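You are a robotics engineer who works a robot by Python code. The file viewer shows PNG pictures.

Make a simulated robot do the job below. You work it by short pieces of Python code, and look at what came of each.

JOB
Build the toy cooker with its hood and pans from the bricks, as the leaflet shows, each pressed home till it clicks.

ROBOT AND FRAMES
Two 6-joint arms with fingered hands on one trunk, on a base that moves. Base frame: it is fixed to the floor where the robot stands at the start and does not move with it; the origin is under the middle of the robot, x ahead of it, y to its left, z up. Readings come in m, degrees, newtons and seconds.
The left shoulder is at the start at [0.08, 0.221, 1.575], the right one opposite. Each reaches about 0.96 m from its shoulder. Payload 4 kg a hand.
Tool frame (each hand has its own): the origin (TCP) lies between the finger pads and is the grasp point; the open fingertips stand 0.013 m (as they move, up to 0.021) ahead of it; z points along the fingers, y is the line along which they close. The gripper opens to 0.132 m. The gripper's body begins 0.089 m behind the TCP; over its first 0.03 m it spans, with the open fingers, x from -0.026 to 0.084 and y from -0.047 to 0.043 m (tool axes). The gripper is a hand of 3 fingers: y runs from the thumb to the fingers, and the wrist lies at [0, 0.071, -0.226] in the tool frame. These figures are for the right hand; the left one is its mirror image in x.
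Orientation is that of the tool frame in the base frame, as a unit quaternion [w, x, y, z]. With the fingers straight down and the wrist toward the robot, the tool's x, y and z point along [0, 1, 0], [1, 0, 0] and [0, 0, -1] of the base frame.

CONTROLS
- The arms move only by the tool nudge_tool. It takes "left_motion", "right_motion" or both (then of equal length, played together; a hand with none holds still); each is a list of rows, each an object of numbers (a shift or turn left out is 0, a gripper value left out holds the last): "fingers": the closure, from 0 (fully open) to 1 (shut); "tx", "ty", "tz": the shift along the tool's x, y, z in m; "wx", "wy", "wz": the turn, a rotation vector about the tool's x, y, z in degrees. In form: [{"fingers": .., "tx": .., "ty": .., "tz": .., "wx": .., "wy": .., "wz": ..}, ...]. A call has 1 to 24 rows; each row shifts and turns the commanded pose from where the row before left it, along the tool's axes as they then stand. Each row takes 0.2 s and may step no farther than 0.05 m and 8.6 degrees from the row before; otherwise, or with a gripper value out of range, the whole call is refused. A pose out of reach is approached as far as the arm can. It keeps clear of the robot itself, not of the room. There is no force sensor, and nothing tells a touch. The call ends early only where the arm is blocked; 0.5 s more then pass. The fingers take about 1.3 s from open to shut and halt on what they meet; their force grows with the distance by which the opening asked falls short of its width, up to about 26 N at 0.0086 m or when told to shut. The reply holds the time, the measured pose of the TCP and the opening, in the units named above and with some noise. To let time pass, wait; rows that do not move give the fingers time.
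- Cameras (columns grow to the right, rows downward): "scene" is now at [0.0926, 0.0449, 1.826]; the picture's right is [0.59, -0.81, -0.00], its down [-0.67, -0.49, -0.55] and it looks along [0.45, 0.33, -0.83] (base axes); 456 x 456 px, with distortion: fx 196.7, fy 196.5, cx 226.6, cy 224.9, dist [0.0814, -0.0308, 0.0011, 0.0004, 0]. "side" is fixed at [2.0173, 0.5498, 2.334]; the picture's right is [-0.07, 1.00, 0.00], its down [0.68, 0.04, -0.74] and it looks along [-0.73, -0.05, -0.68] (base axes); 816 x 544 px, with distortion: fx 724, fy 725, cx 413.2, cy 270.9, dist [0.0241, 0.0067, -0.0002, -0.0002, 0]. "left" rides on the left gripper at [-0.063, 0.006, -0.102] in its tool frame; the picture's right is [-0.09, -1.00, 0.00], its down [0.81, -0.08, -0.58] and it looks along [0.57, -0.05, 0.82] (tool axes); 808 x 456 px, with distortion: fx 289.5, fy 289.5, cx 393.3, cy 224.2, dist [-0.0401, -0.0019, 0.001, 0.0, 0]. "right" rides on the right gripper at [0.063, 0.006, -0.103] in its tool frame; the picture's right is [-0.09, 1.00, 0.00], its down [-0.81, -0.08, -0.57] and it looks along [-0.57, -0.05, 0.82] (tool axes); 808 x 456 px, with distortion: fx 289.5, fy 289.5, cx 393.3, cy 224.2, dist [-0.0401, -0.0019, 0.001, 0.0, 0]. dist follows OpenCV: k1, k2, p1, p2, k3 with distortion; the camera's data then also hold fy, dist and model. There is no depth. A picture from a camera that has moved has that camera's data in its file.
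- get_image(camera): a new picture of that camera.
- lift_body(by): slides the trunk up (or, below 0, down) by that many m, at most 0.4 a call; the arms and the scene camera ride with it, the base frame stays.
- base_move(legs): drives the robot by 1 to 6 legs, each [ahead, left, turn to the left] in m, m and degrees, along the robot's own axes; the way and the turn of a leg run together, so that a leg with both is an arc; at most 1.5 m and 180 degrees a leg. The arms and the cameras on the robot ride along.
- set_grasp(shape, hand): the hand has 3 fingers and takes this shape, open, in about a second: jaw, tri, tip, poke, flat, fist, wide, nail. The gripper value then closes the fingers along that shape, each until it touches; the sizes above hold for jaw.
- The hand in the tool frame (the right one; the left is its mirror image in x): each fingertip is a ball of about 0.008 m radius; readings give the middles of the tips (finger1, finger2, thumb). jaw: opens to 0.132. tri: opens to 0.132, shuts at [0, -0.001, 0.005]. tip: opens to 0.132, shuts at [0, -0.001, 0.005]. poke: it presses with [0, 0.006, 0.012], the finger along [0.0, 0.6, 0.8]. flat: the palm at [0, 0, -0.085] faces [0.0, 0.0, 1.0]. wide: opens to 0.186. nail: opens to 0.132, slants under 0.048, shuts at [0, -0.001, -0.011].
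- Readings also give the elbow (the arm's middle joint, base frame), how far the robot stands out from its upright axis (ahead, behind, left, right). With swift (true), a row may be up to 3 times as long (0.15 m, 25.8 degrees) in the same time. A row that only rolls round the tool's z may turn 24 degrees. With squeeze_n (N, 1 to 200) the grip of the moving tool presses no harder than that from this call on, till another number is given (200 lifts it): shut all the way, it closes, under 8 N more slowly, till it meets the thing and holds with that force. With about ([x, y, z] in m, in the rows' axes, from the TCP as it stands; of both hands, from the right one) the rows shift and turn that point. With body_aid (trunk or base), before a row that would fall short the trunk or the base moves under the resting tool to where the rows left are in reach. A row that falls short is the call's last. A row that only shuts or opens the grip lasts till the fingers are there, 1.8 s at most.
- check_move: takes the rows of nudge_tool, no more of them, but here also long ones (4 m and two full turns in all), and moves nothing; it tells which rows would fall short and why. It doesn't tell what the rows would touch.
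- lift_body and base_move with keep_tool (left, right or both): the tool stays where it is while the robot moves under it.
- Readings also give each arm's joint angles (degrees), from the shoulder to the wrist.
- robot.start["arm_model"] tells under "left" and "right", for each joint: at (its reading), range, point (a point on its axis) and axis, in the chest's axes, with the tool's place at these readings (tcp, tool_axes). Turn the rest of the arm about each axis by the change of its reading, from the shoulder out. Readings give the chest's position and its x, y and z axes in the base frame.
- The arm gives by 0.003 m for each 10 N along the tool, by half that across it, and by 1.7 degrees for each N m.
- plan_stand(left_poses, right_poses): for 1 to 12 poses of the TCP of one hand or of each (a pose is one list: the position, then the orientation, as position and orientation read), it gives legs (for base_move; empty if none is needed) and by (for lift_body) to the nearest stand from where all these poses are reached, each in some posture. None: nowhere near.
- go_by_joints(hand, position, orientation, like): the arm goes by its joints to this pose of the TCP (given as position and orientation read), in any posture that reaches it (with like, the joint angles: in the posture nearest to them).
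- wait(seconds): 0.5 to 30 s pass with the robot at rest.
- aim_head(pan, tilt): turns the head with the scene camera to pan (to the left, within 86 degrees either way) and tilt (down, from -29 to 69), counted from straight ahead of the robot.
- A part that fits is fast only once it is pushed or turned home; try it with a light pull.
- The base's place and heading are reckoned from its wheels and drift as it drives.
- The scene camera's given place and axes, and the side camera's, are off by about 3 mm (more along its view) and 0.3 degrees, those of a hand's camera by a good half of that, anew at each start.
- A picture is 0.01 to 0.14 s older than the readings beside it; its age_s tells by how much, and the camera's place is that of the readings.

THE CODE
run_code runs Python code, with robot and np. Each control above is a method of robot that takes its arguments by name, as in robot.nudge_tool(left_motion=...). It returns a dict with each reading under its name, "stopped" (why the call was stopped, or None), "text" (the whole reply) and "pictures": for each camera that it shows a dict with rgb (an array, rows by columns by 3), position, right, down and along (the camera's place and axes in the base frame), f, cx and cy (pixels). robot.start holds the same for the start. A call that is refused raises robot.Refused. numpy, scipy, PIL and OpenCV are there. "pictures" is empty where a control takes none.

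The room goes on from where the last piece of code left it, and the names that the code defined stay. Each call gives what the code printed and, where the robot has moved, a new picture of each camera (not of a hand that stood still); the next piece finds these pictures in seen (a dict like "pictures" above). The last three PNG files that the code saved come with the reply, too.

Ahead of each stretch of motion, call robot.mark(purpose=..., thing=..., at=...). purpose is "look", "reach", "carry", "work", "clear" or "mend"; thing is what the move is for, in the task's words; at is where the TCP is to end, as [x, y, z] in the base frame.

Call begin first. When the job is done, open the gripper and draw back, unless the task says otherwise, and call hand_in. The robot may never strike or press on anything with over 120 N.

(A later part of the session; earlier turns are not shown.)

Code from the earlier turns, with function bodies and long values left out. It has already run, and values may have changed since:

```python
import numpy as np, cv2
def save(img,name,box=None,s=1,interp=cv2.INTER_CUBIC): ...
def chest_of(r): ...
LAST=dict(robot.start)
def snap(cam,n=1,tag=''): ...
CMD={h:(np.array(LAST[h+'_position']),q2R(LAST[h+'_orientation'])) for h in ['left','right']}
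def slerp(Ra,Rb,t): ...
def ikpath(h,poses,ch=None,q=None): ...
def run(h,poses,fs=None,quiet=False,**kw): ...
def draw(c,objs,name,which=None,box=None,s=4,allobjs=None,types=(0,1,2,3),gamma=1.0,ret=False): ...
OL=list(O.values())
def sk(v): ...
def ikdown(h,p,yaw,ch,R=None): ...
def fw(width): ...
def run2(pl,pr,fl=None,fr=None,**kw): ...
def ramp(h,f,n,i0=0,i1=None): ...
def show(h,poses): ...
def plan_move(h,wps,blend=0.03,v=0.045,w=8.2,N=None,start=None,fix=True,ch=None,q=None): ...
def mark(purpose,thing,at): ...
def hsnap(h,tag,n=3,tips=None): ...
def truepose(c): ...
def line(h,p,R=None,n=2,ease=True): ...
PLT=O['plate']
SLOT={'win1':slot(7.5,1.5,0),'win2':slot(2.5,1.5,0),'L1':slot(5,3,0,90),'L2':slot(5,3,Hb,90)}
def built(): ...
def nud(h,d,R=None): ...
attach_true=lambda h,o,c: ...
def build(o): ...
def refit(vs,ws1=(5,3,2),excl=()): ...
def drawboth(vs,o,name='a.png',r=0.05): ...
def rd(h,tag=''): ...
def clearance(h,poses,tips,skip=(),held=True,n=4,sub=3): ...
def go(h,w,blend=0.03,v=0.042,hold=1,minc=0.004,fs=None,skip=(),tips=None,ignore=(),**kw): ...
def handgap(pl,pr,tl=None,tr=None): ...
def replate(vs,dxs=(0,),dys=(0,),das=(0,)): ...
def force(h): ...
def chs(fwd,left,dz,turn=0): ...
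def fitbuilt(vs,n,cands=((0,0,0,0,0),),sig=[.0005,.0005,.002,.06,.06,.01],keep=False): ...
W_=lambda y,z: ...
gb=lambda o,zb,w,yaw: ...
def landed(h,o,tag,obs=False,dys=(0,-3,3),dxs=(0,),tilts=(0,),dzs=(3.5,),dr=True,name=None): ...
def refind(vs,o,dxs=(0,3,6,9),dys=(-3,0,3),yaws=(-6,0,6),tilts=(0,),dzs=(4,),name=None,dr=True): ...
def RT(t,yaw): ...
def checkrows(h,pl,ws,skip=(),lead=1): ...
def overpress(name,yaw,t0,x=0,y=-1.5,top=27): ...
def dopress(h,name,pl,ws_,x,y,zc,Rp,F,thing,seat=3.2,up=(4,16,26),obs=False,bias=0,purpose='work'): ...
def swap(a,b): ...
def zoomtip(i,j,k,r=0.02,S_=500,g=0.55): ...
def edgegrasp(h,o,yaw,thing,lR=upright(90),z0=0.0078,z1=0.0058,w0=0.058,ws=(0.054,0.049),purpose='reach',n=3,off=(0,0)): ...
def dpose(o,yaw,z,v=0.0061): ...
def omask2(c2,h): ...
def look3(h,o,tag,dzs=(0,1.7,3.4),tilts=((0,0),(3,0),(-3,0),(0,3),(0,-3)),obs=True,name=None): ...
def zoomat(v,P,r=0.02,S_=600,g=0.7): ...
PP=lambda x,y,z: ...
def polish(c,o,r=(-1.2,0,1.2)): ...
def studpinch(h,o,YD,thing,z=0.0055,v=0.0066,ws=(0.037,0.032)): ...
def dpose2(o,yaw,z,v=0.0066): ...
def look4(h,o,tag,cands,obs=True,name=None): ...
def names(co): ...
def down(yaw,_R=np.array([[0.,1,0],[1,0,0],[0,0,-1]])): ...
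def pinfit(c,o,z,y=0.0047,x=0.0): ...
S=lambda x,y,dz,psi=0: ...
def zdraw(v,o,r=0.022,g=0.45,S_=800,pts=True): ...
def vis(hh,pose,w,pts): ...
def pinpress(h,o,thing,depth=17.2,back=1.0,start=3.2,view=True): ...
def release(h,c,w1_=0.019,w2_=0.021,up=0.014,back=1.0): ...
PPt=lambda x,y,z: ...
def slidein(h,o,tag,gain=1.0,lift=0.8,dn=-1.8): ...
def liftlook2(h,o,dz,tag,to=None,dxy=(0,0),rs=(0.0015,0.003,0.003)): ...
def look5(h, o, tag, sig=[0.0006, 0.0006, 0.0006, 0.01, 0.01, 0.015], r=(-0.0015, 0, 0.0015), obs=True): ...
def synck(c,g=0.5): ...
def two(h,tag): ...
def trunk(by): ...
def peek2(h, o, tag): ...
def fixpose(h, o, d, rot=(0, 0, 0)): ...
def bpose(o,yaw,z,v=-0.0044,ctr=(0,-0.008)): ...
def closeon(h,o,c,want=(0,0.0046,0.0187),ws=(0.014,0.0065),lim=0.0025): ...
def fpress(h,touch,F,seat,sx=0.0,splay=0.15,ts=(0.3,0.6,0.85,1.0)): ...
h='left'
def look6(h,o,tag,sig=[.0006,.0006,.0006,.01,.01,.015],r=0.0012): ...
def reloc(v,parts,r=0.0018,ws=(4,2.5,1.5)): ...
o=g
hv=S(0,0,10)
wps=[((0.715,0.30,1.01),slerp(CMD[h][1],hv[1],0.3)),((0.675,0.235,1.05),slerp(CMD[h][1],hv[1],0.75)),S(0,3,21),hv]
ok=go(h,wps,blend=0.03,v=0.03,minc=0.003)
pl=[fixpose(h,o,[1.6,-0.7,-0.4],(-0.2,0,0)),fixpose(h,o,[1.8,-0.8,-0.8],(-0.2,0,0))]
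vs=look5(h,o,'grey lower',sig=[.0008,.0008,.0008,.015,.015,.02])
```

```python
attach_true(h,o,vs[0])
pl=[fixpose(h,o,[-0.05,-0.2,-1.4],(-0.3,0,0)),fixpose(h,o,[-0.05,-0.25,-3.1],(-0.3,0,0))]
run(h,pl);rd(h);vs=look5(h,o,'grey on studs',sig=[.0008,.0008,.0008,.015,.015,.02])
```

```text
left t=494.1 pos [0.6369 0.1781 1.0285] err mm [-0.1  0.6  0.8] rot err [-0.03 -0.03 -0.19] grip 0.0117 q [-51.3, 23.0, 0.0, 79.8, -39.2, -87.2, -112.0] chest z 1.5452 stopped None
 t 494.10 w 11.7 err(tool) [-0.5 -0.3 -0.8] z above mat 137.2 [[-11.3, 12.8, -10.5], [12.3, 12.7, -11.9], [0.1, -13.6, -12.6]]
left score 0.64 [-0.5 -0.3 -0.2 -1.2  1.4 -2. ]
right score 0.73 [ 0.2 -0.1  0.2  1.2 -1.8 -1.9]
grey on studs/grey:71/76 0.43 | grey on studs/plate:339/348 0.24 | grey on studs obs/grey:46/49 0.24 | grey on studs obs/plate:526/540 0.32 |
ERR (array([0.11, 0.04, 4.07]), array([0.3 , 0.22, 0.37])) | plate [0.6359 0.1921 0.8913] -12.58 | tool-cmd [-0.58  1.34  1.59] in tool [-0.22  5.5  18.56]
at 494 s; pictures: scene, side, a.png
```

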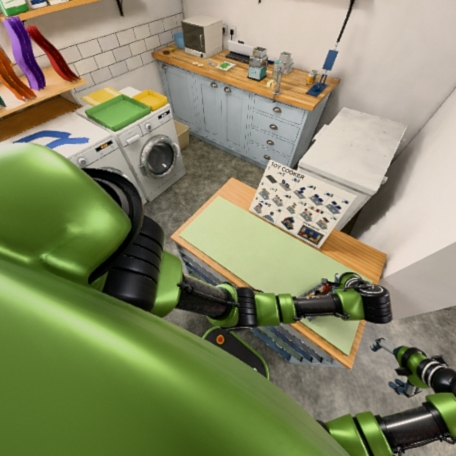

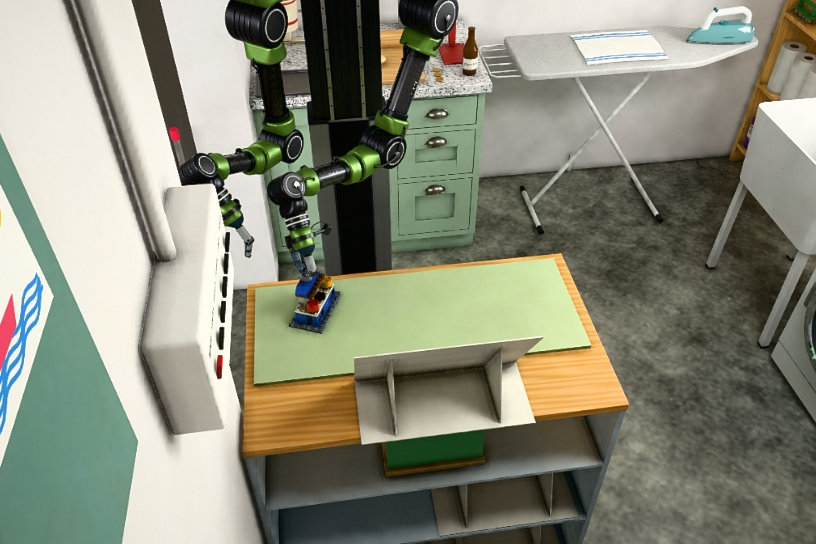

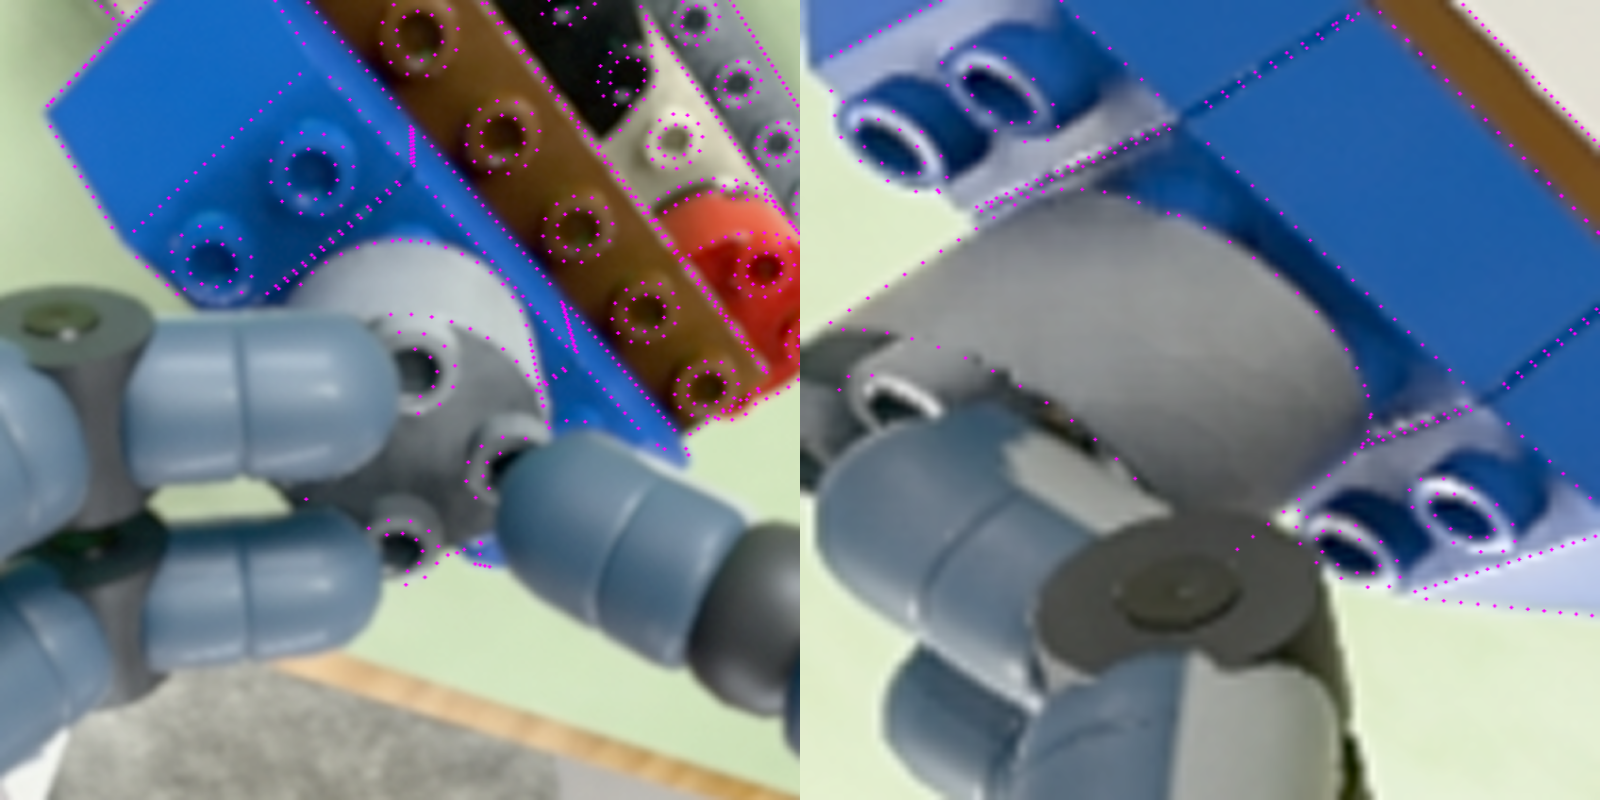

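```python
attach_true(h,o,vs[0])
pl=[nud(h,[0,0,-2.0]),nud(h,[0,0,-4.0])]
mark('work','grey round brick (chimney)',pl[-1][0]);run(h,pl,quiet=True);rd(h);print('F %.0f'%force(h))
vs=two(h,'grey entering');build(o);replate(vs);print('true-cmd',(PLT.R.T@(truepose(vs[0])[0]-CMD[h][0])*1000).round(1))
fitbuilt(vs,o.name,[(0,1,0,0,0),(0,2.5,0,0,0),(0,4,0,0,0)],sig=[.0005,.0005,.003,.05,.05,.01],keep=True);drawboth(vs,o)
```

```text
t 495.00 w 11.6 err(tool) [-1.1 -0.9 -4.3] z above mat 136.7 [[-12.5, 13.3, -12.3], [12.3, 12.7, -11.9], [0.1, -13.6, -12.6]]
F 14
search plate 0.55 [0.6357 0.1913 0.8913] -12.8
plate [0.6366 0.1915 0.8913] -12.64 score 0.68
true-cmd [0.4 0.7 4.2]
  cand (0, 1, 0, 0, 0) (array([0.14, 0.02, 2.57]), array([0.46, 0.27, 0.02])) score 0.57
  cand (0, 2.5, 0, 0, 0) (array([0.07, 0.05, 3.02]), array([0.54, 1.06, 0.04])) score 0.58
  cand (0, 4, 0, 0, 0) (array([0.08, 0.04, 3.06]), array([0.52, 1.06, 0.03])) score 0.58
best grey (array([0.07, 0.05, 3.02]), array([0.54, 1.06, 0.04]))
at 495 s; pictures: scene, side, a.png
```

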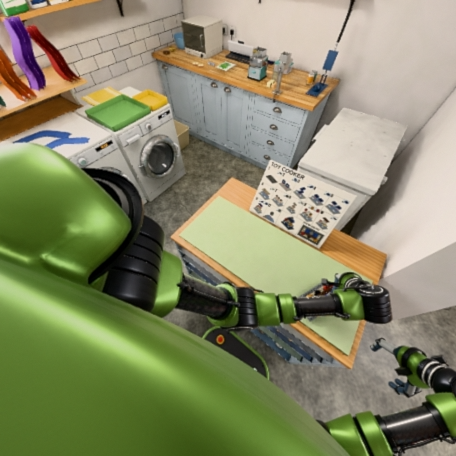

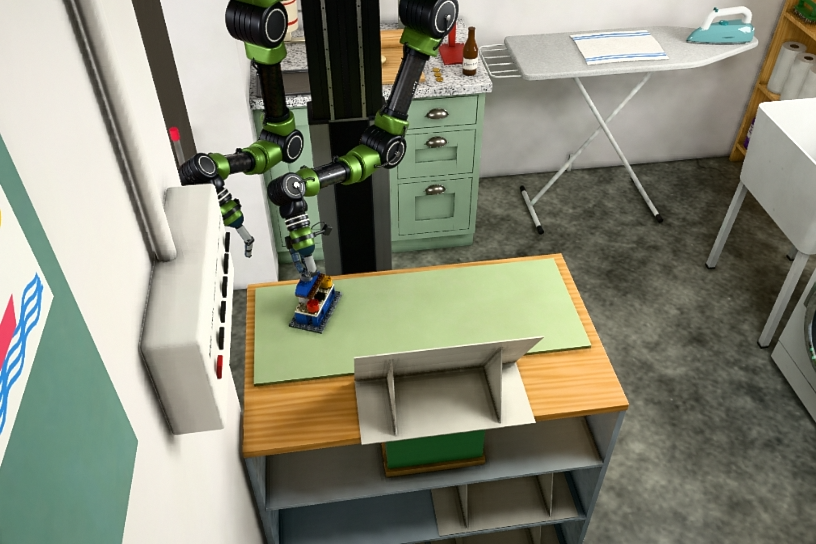

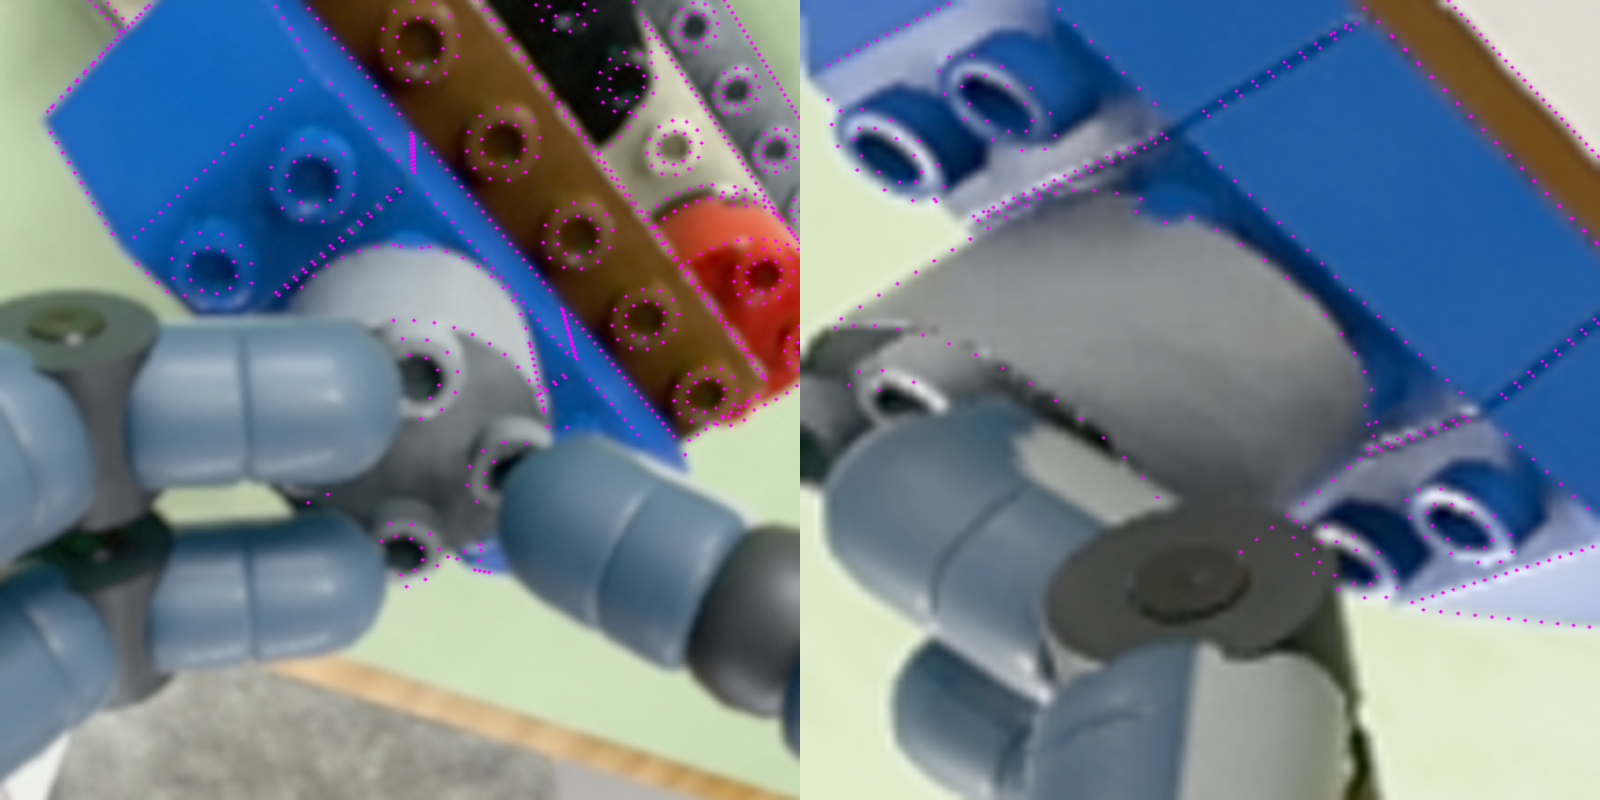

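```python
vs=pinpress(h,o,'grey round brick (chimney)',depth=17.0,start=-1.5,view=False);drawboth(vs,o)
```

```text
t 496.50 w 15.1 err(tool) [ -1.3   1.2 -14.8] z above mat 131.6 [[-11.9, 13.5, -13.0], [12.5, 14.1, -11.7], [-1.2, -13.9, -14.5]]
F 49
search plate 0.53 [0.6362 0.1913 0.8913] -12.4
plate [0.6362 0.1917 0.8913] -12.53 score 0.65
tips rel slot [array([-14.9,   2. ,  29.2]), array([  1.9, -15.8,  28.3]), array([12. , 13.6, 32.1])]
true-cmd [-0.9  0.2 15.3]
  cand (0, 0, 0, 0, 0) (array([ 0.03,  0.06, -0.47]), array([0.86, 0.94, 0.  ])) score 0.70
  cand (0, 1.6, 0, 0, 0) (array([0.06, 0.04, 1.38]), array([-0.98, -0.06,  0.01])) score 0.42
  cand (0, 3.2, 0, 0, 0) (array([0.04, 0.05, 2.95]), array([-0.82,  0.58, -0.01])) score 0.32
best grey (array([ 0.03,  0.06, -0.47]), array([0.86, 0.94, 0.  ]))
at 496 s; pictures: scene, left, side, a.png
```

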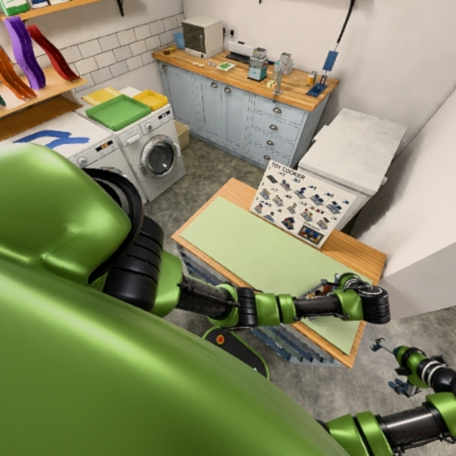

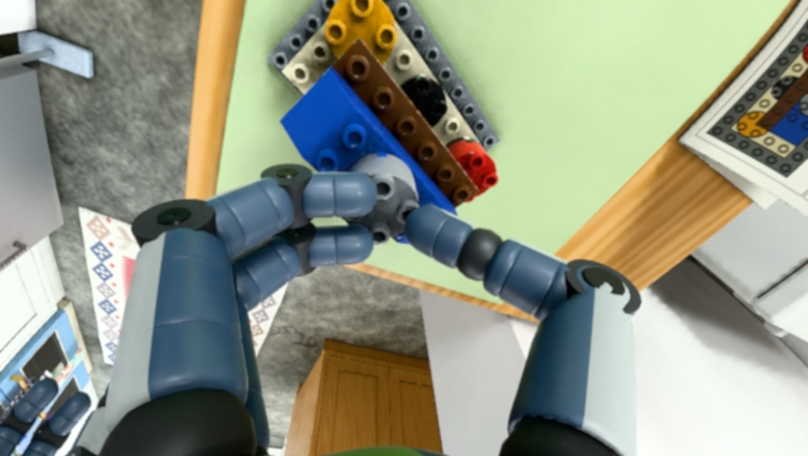

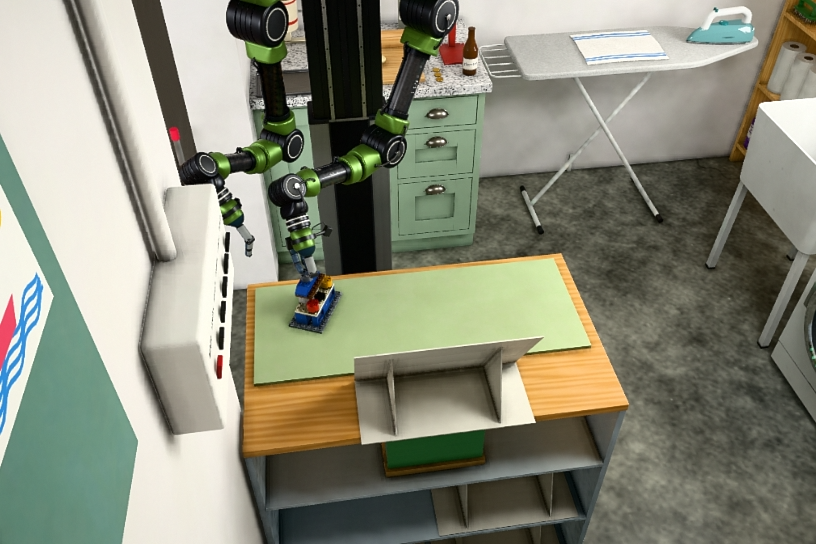

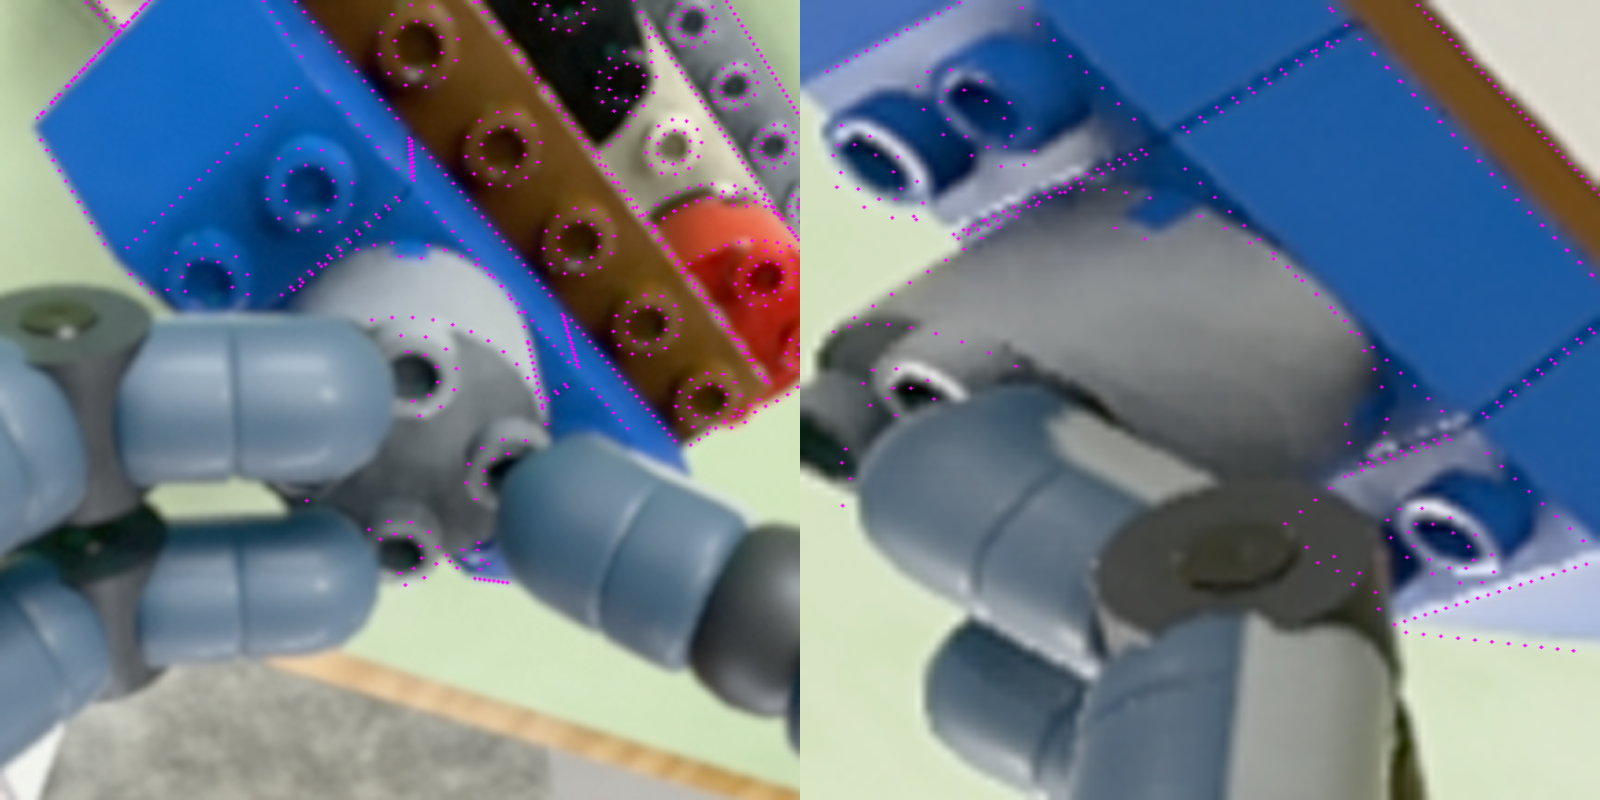

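```python
build(o)
pts=[PPt(*q) for q in [(-80,48,6),(80,48,6),(-64,32,6),(64,32,6),(0,32,6),(-64,32,45),(64,32,45),(0,32,51),(-48,32,77),(48,32,77),(-48,16,90),(48,16,90),(0,0,115),(0,-16,139),(-48,0,100),(48,0,100)]]
ch=chest_of(LAST);res=[]
for x in (0.62,0.65,0.68):
  for y in (0.32,0.35,0.38,0.41):
    for z in (0.97,1.0,1.03,1.06):
      for yaw in (172,180,190,200):
        pose=(np.array([x,y,z]),down(yaw));q,e=ikdown('left',pose[0],yaw,ch)
        if e>5e-4 or q[6]>0 or q[6]<-168: continue
        v_,u=vis('left',pose,0.125,pts)
        res.append((int((v_>6).sum()),x,y,z,yaw,int(q[6]),v_.round(0).astype(int).tolist()))
res.sort(key=lambda a:(-a[0],a[2]+a[3]))
for r_ in res[:16]: print(r_)
```

```text
(16, 0.62, 0.32, 1.0, 172, -167, [78, 17, 95, 41, 104, 88, 30, 102, 104, 37, 96, 34, 56, 9, 83, 34])
(16, 0.62, 0.32, 1.0, 180, -158, [69, 37, 81, 59, 118, 74, 52, 119, 87, 58, 76, 59, 55, 7, 63, 61])
(16, 0.62, 0.32, 1.0, 190, -146, [61, 61, 66, 84, 130, 55, 78, 129, 66, 85, 52, 83, 55, 9, 35, 61])
(16, 0.62, 0.32, 1.0, 200, -135, [53, 85, 53, 107, 112, 38, 105, 107, 45, 104, 28, 80, 56, 12, 8, 59])
(16, 0.65, 0.32, 1.0, 180, -159, [35, 67, 48, 90, 117, 35, 85, 113, 44, 97, 32, 91, 57, 9, 20, 67])
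(16, 0.62, 0.32, 1.03, 180, -159, [83, 42, 87, 64, 117, 80, 58, 120, 93, 68, 86, 72, 94, 53, 78, 74])
(16, 0.62, 0.32, 1.03, 190, -148, [73, 65, 76, 86, 131, 63, 82, 130, 74, 93, 63, 99, 95, 54, 53, 95])
(16, 0.62, 0.32, 1.03, 200, -138, [61, 88, 67, 109, 114, 48, 106, 111, 56, 117, 41, 112, 73, 46, 27, 94])
(16, 0.65, 0.32, 1.03, 180, -160, [51, 70, 58, 91, 118, 45, 89, 116, 55, 102, 48, 108, 91, 54, 41, 101])
(16, 0.65, 0.32, 1.03, 190, -149, [38, 90, 49, 111, 102, 28, 112, 97, 35, 125, 24, 120, 63, 39, 13, 100])
(16, 0.62, 0.35, 1.03, 180, -163, [74, 53, 86, 72, 124, 80, 67, 125, 93, 75, 84, 75, 73, 34, 74, 77])
(16, 0.62, 0.35, 1.03, 190, -152, [60, 78, 68, 97, 123, 59, 94, 121, 69, 103, 58, 96, 74, 36, 45, 76])
(16, 0.62, 0.35, 1.03, 200, -141, [50, 102, 50, 122, 103, 39, 121, 97, 45, 115, 31, 94, 55, 31, 16, 76])
(16, 0.65, 0.35, 1.03, 180, -164, [44, 79, 57, 98, 117, 49, 96, 114, 57, 108, 49, 101, 74, 36, 38, 81])
(16, 0.65, 0.35, 1.03, 190, -152, [31, 102, 38, 122, 96, 26, 121, 90, 32, 121, 21, 100, 53, 31, 9, 81])
(16, 0.62, 0.32, 1.06, 180, -160, [88, 48, 97, 67, 120, 85, 63, 118, 97, 74, 91, 79, 125, 89, 85, 85])
at 496 s; pictures: none, as the robot has not moved
```

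```python
rl,fl=release(h,vs[0])
rl=[((CMD[h][0]+rl[0][0])/2*0+CMD[h][0]*0.35+rl[0][0]*0.65,rl[0][1]),(rl[0][0]*0.35+rl[1][0]*0.65,rl[0][1])]+rl[1:];fl=[None]+fl
LO=(np.array([0.63,0.322,1.032]),down(188))
pm_=plan_move(h,[(rl[-1][0]+[0,0.02,0.022],down(209)),((0.632,0.27,1.052),down(197)),LO],blend=0.03,v=0.035,start=rl[-1]);pm_+=[pm_[-1]]*2
ws_=[0.021]+list(np.linspace(0.021,0.132,len(pm_)-1))[1:]+[0.132]
print(len(pm_),len(ws_));m_=checkrows(h,pm_,ws_);show(h,rl+pm_)
assert m_>0.004 and ikpath(h,rl+pm_)[1].max()<5e-4
mark('clear','toy cooker',LO[0]);run(h,rl+pm_,fl+[fw(w) for w in ws_]);rd(h)
vs=[hsnap('left','final front',n=5),hsnap('right','final rear',n=5)];replate(vs)
save(np.concatenate([v['rgb'] for v in vs],0),'a.png',s=2)
```

```text
8 8
rows clear: grey 22.5 f0.0.00@0 w40 | slopeR 36.0 f0.0.00@2 w76 | b22 41.7 f0.0.00@0 w40 | slopeL 42.9 T0.0.00@0 w21 ik 1e-05
left 14 rows; max err 0.0000 q4 min 75 q6 min -87.8 q7 [-110. -151.] bad rows [] z min 1.013
left t=500.3 pos [0.6286 0.3237 1.0324] err mm [-1.4  1.7  0.4] rot err [0.32 0.02 0.03] grip 0.1315 q [-33.7, 8.0, 0.0, 101.7, -19.7, -74.5, -151.0] chest z 1.5445 stopped None
 t 500.30 w 131.5 err(tool) [-1.9  1.1 -0.4] z above mat 141.1 [[-11.6, 73.5, 5.0], [11.8, 72.7, 4.8], [0.1, -74.6, 3.5]]
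search plate 0.48 [0.6363 0.1909 0.8913] -13.6
plate [0.6361 0.1913 0.8913] -12.75 score 0.66
at 500 s; pictures: scene, left, side, a.png
```

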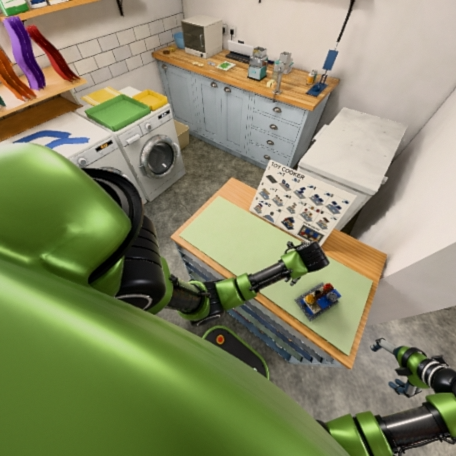

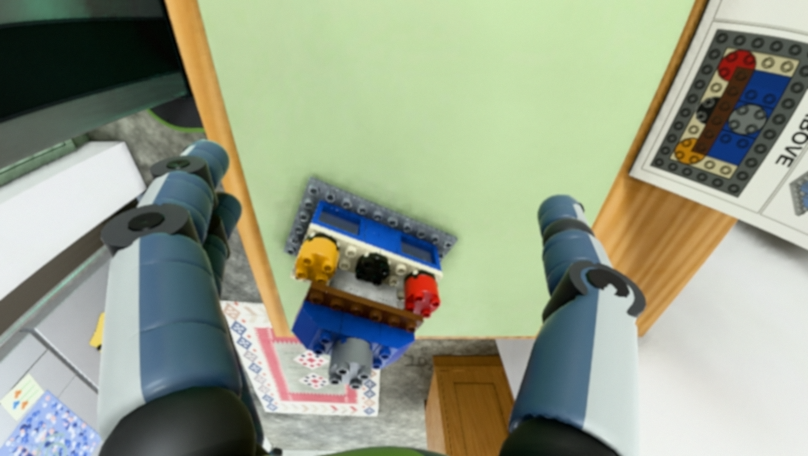

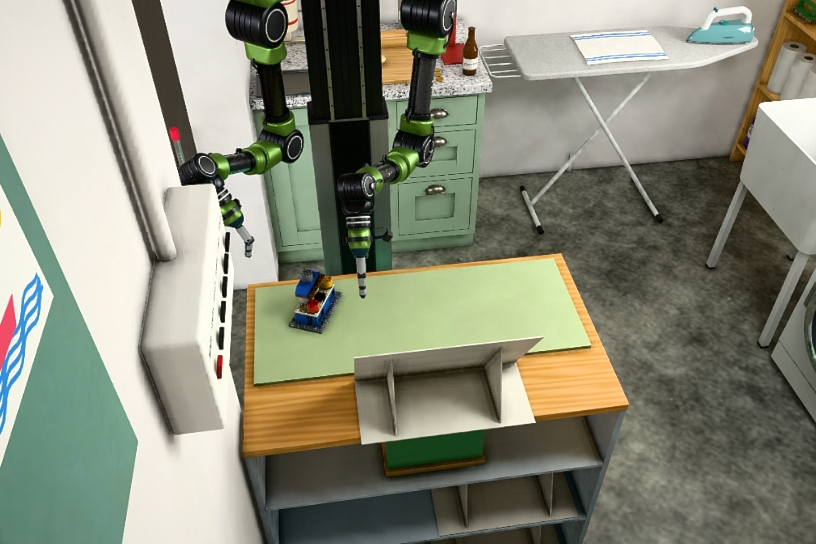

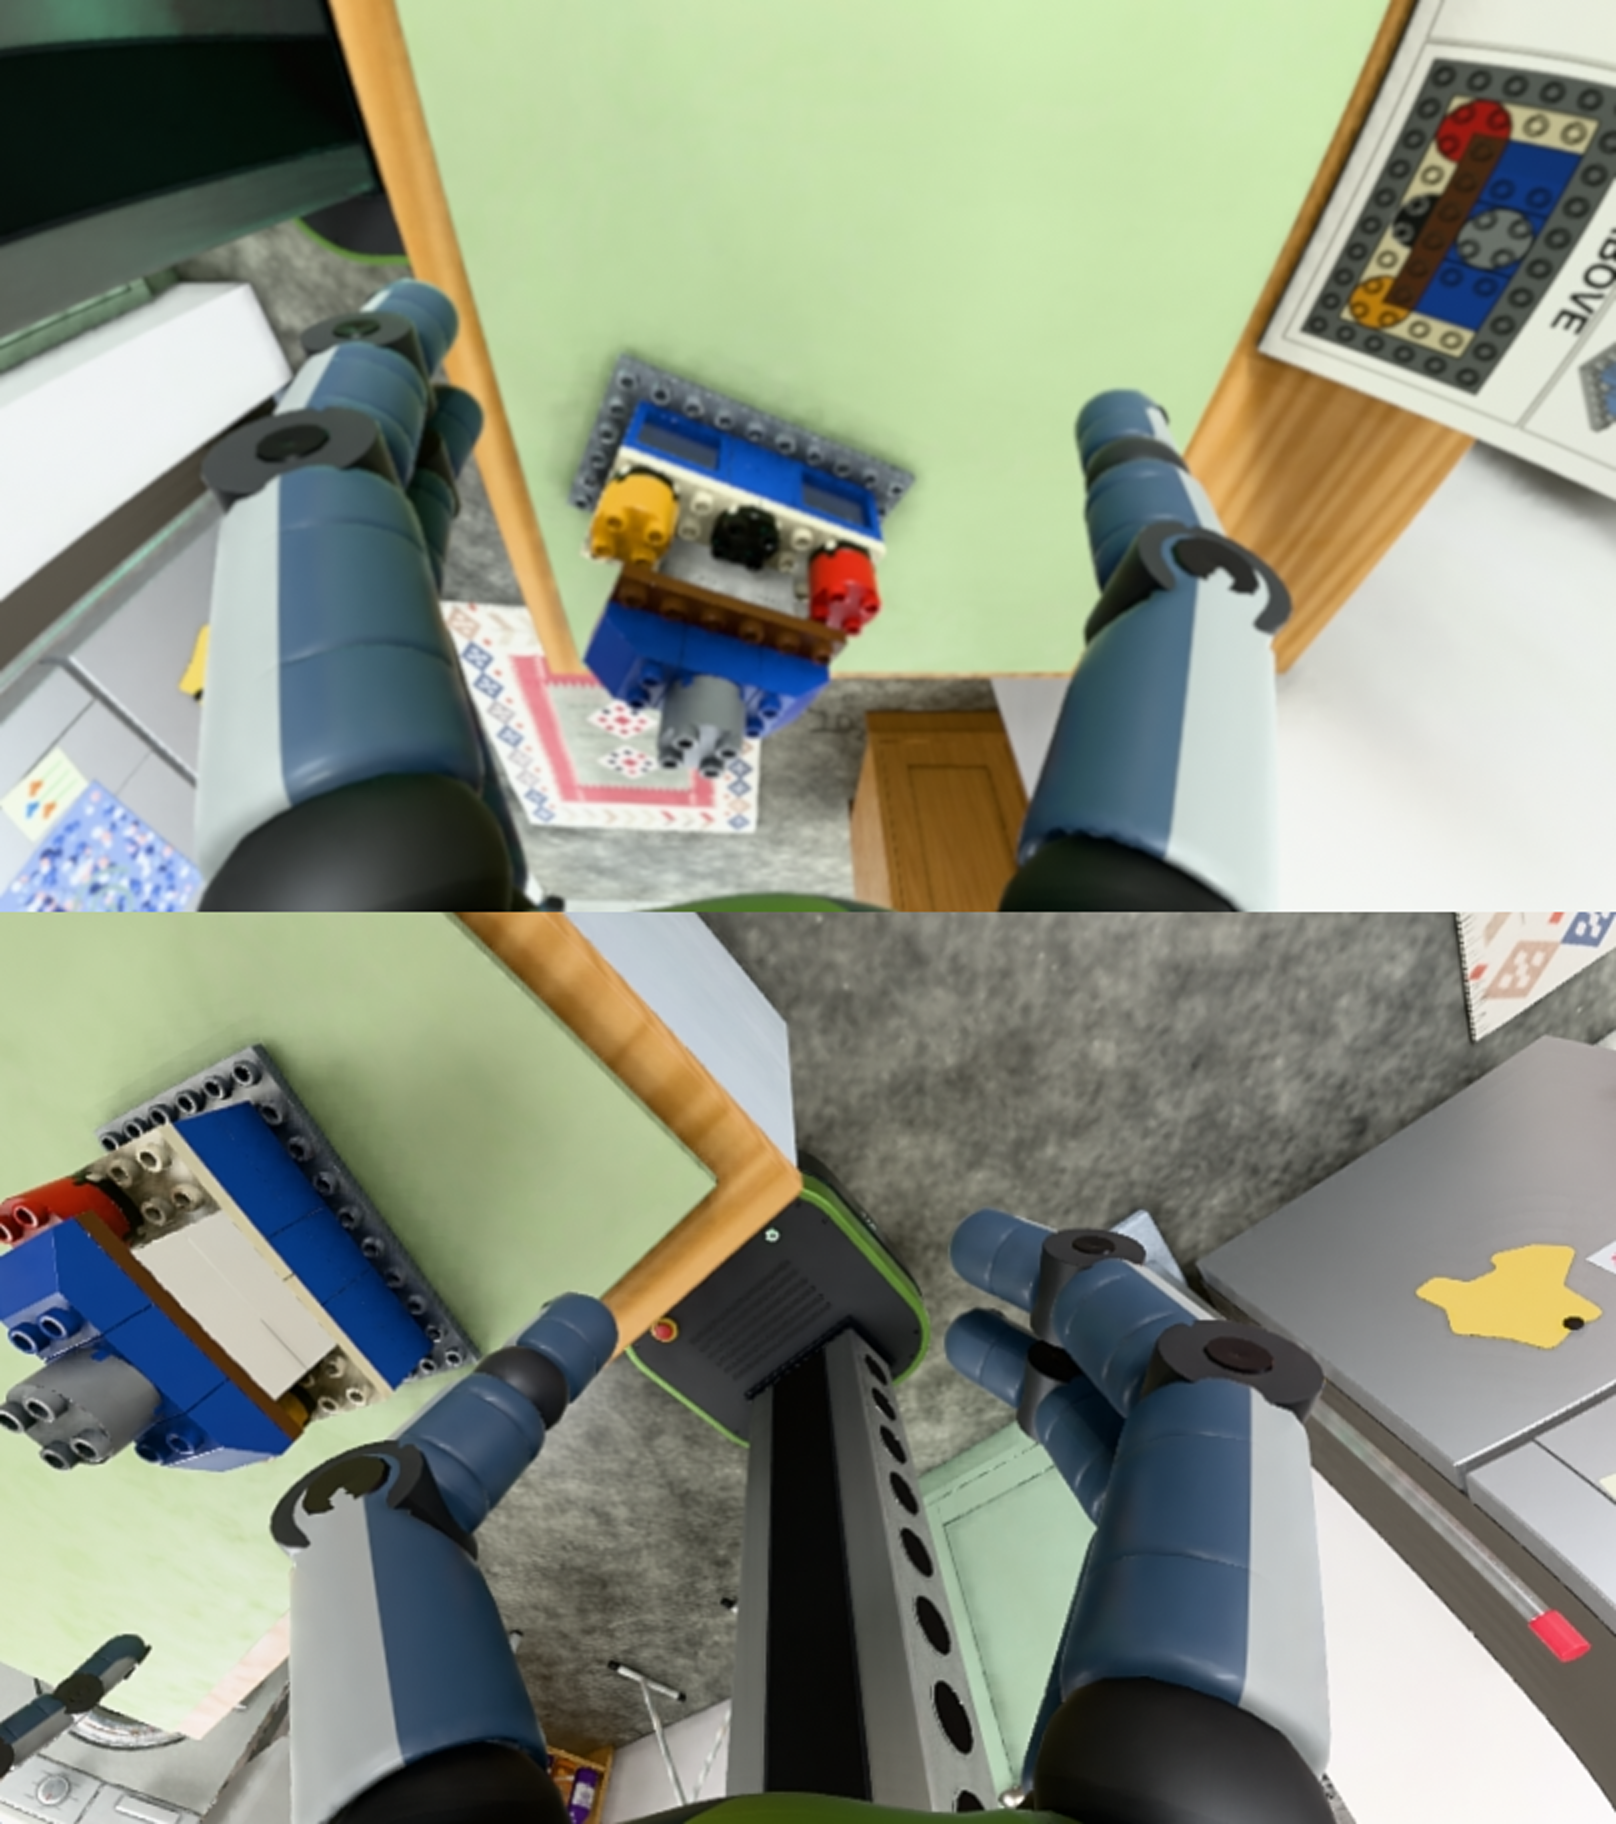

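```python
import io,contextlib
for x in built(): 
    if x.name in SLOT: build(x)
refit(vs)
for n in ['win1','win2','L1','L2','b1','b2','b3','b4','cream1','cream2','pan1','pan2','pan3','wh1','wh2','red','yel','brown','b22','slopeR','slopeL','grey']:
    with contextlib.redirect_stdout(io.StringIO()) as s_: fitbuilt(vs,n,[(0,0,0,0,0),(0,1.2,0,0,0)],sig=[.0002,.0002,.003,.05,.05,.004])
    L=s_.getvalue().strip().split('\n');print(L[-1],[l.split('score')[-1] for l in L[:-1]])
def rot180(a): return np.ascontiguousarray(a[::-1,::-1])
gam=lambda a,g:(255*(a/255.)**g).astype(np.uint8)
save(rot180(gam(vs[0]['rgb'][165:400,270:470],0.75)),'a.png',s=5)
save(np.ascontiguousarray(np.rot90(gam(vs[1]['rgb'][55:295,0:250],0.65),-1)),'b.png',s=5)
draw(vs[0],OL,'c.png',box=(270,165,470,400),s=5,gamma=0.75)
```

```text
plate [0.6364 0.1918 0.8913] -12.71 score 0.69
best win1 (array([-0.04, -0.  , -0.06]), array([ 0.15, -0.42,  0.01])) [' 0.51', ' 0.50']
best win2 (array([ 0.01,  0.01, -0.  ]), array([-0.07,  0.09,  0.  ])) [' 0.96', ' 0.96']
best L1 (array([ 0.  , -0.  ,  0.55]), array([ 0.07,  0.07, -0.  ])) [' 0.00', ' 0.18']
best L2 (array([ 0.03,  0.01, -0.1 ]), array([-0.14,  0.94,  0.02])) [' 0.42', ' 0.42']
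best b1 (array([ 0.02,  0.  , -0.01]), array([-0.1 ,  0.02,  0.01])) [' 0.56', ' 0.46']
best b2 (array([ 0.,  0., -0.]), array([-0.13,  0.29,  0.  ])) [' 1.00', ' 0.46']
best b3 (array([-0.02,  0.  , -0.03]), array([-0.03, -0.28, -0.01])) [' 1.00', ' 0.27']
best b4 (array([0.01, 0.  , 0.01]), array([ 0.11, -0.25,  0.  ])) [' 1.00', ' 1.00']
best cream1 (array([ 0.03, -0.03,  0.06]), array([0.33, 0.1 , 0.03])) [' 0.90', ' 0.90']
best cream2 (array([0.01, 0.01, 0.08]), array([ 0.16, -0.22,  0.  ])) [' 0.71', ' 0.71']
best pan1 (array([-0.01,  0.  , -0.  ]), array([-0.02, -0.04, -0.  ])) [' 1.00', ' 1.00']
best pan2 (array([-0.  , -0.  , -0.25]), array([-0.73,  0.15, -0.  ])) [' 0.69', ' 0.64']
best pan3 (array([ 0.01, -0.  , -0.  ]), array([0.  , 0.03, 0.  ])) [' 1.00', ' 1.00']
best wh1 (array([ 0.01, -0.01, -0.02]), array([0.27, 0.39, 0.01])) [' 0.94', ' 0.61']
best wh2 (array([ 0.08, -0.01,  0.86]), array([0.34, 0.5 , 0.03])) [' 0.28', ' 0.28']
best red (array([-0.06,  0.01,  0.1 ]), array([-0.08,  0.27, -0.  ])) [' 0.73', ' 0.74']
best yel (array([-0.01, -0.  , -0.63]), array([1.07, 0.74, 0.  ])) [' 0.75', ' 0.75']
best brown (array([-0.05, -0.01,  0.16]), array([-0.26,  0.02,  0.02])) [' 0.54', ' 0.54']
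best b22 (array([0.11, 0.02, 0.23]), array([0.06, 0.76, 0.03])) [' 0.73', ' 0.71']
best slopeR (array([0.05, 0.04, 0.04]), array([-0.28,  0.15,  0.01])) [' 0.84', ' 0.84']
best slopeL (array([-0.02, -0.01,  0.1 ]), array([-0.23, -0.29, -0.01])) [' 0.84', ' 0.84']
best grey (array([0.05, 0.  , 0.14]), array([-0.45,  0.3 , -0.01])) [' 0.69', ' 0.69']
at 500 s; pictures: a.png, b.png, c.png
```

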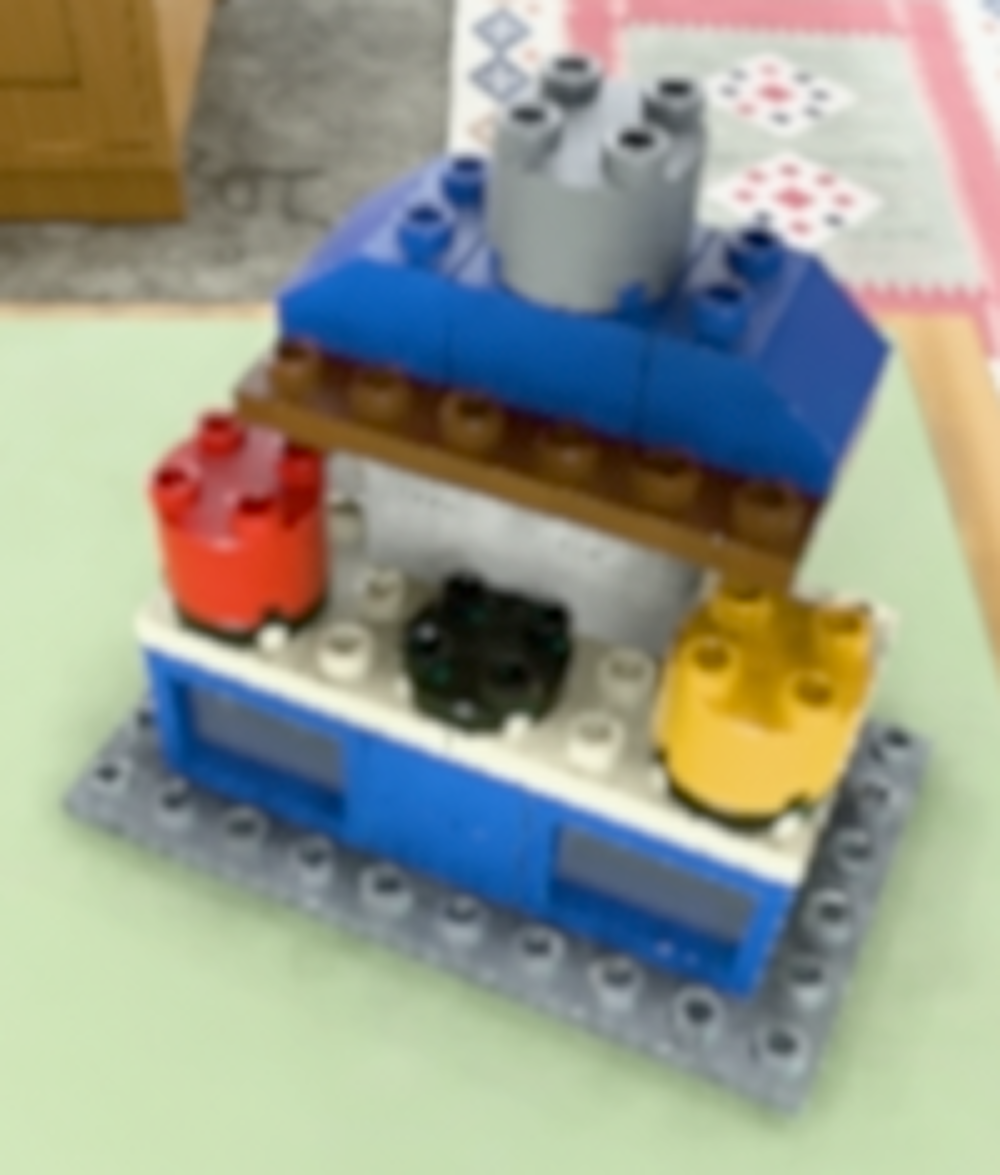

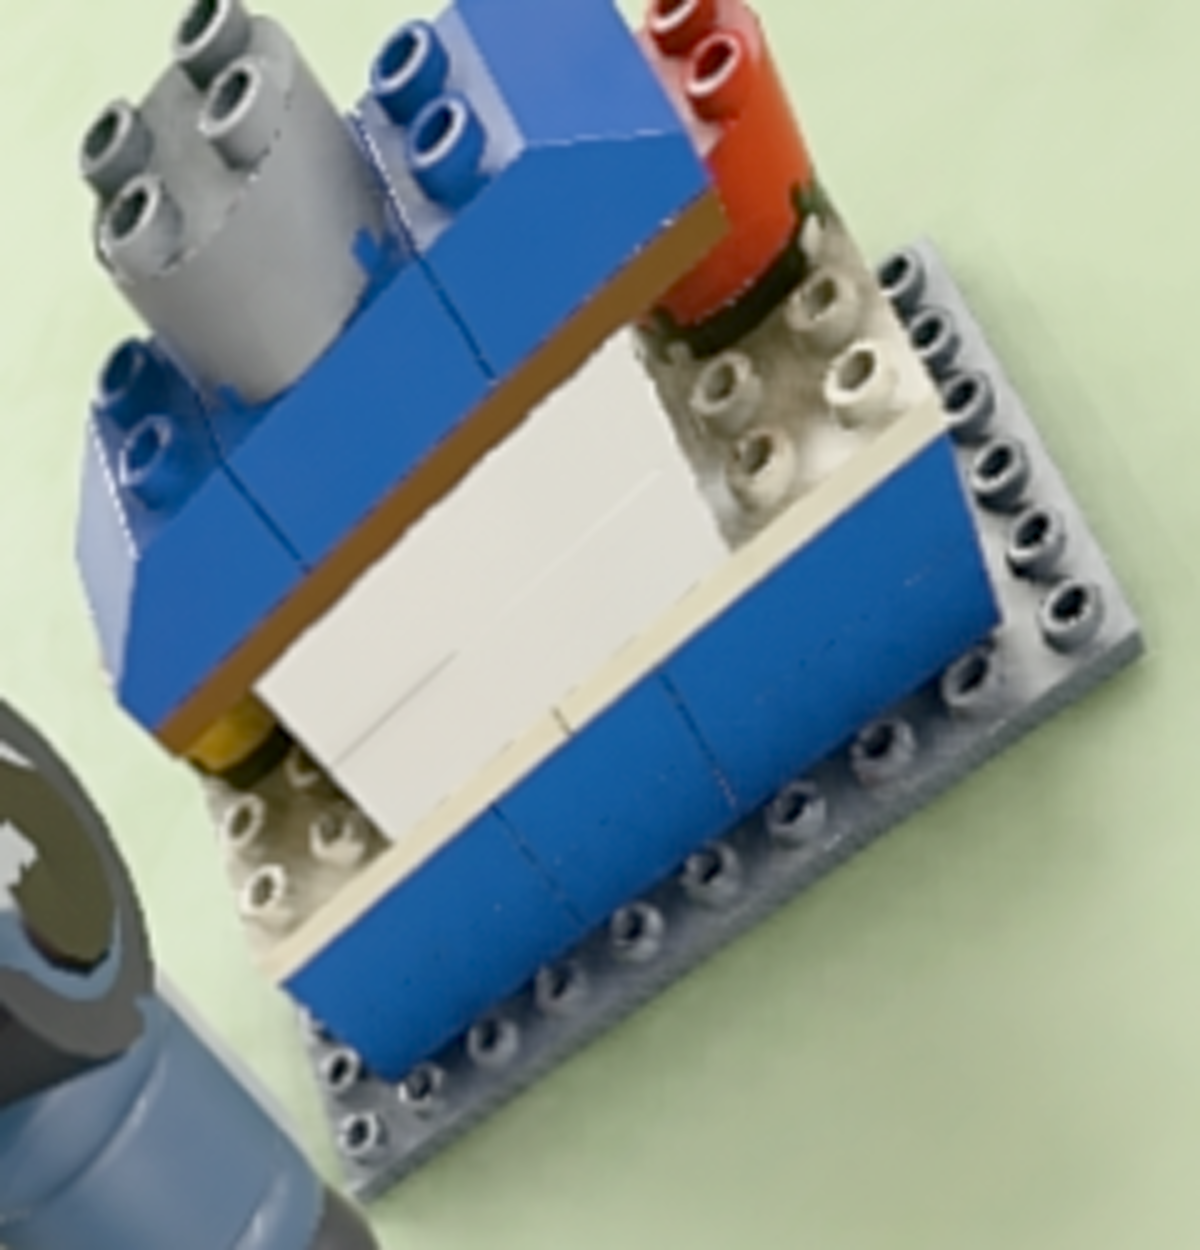

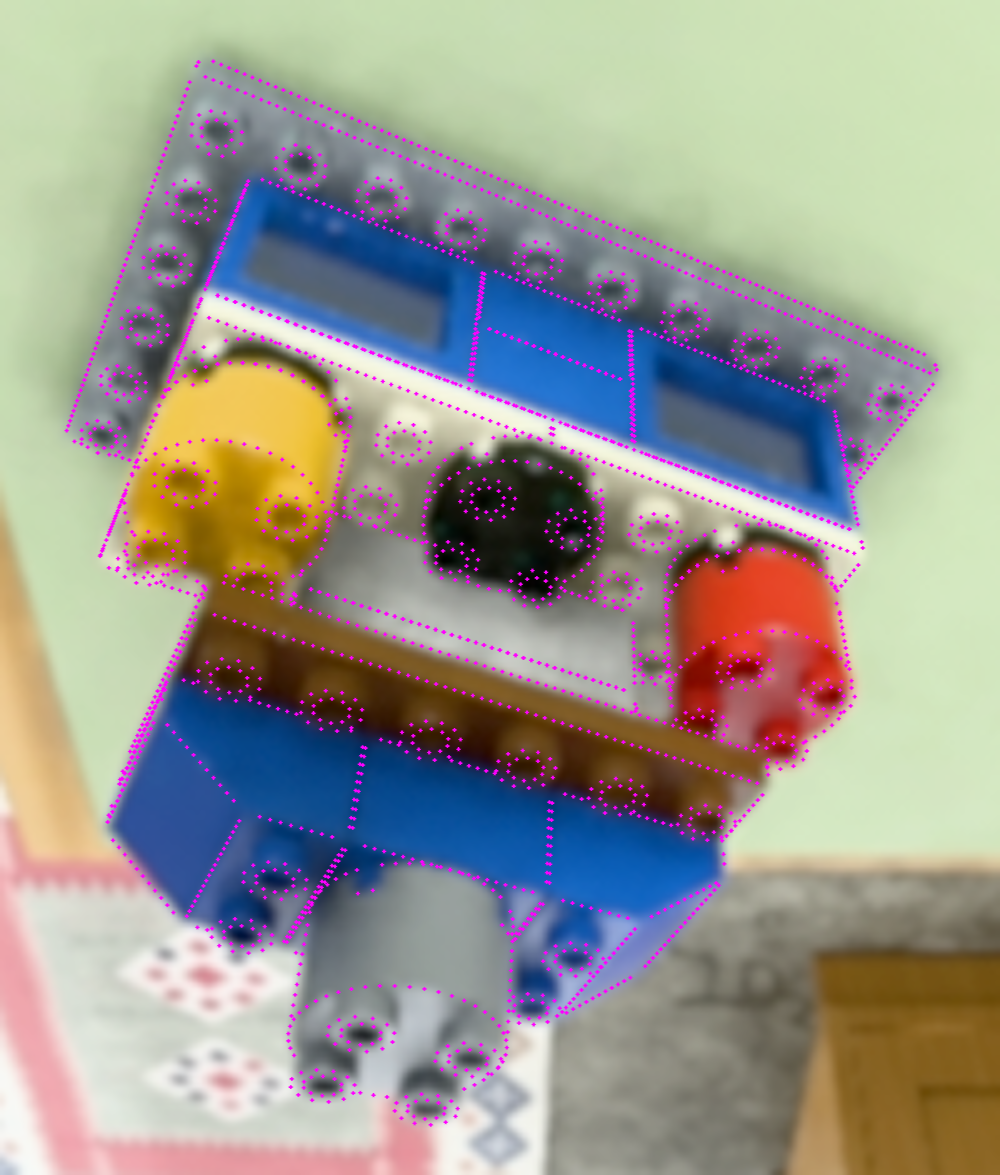

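```python
LE=(np.array([0.575,0.365,1.085]),down(190));RE=(np.array([0.535,-0.035,1.07]),down(245))
pL=line('left',*LE,4);pr=line('right',*RE,4);pL+=[pL[-1]];pr+=[pr[-1]]
show('left',pL);show('right',pr);assert ikpath('left',pL)[1].max()<5e-4 and ikpath('right',pr)[1].max()<5e-4
mark('clear','toy cooker',LE[0]);run2(pL,pr,None,ramp('right',0.0,5,0,4))
for hh_ in('left','right'): clearance(hh_,[CMD[hh_]],LAST[hh_+'_fingertips'],held=False)
cs=snap('side',3,'end');save(cs['rgb'],'a.png',box=(230,220,640,470),s=3)
print('plate',PLT.p,PLT.yaw)
```

```text
left 5 rows; max err 0.0000 q4 min 107 q6 min -84.0 q7 [-153. -156.] bad rows [] z min 1.051
right 5 rows; max err 0.0000 q4 min 124 q6 min -112.8 q7 [106. 107.] bad rows [] z min 1.051
left t=501.7 pos [0.5749 0.3655 1.0847] err mm [-0.1  0.5 -0.3] rot err [-0.07 -0.09 -0.02] grip 0.1316 q [-30.8, 1.1, 0.0, 119.2, -18.1, -84.2, -155.1] chest z 1.5444 stopped None
right t=501.7 pos [ 0.5356 -0.0346  1.0705] err mm [0.6 0.4 0.5] rot err [-0.19 -0.31 -0.07] grip 0.1314 q [40.6, -11.1, 0.0, 129.3, 44.1, -113.1, 106.2] chest z 1.5444 stopped None
clear mm: mat 180.5 f0.0.00@0.0 | leaf 263.5 T0.0.00@0.0
clear mm: mat 165.2 f0.0.00@0.0 | leaf 1000.0 f0.0.00@0.0
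plate [0.6364 0.1918 0.8913] -12.712161654717253
at 502 s; pictures: scene, right, left, side, a.png
```

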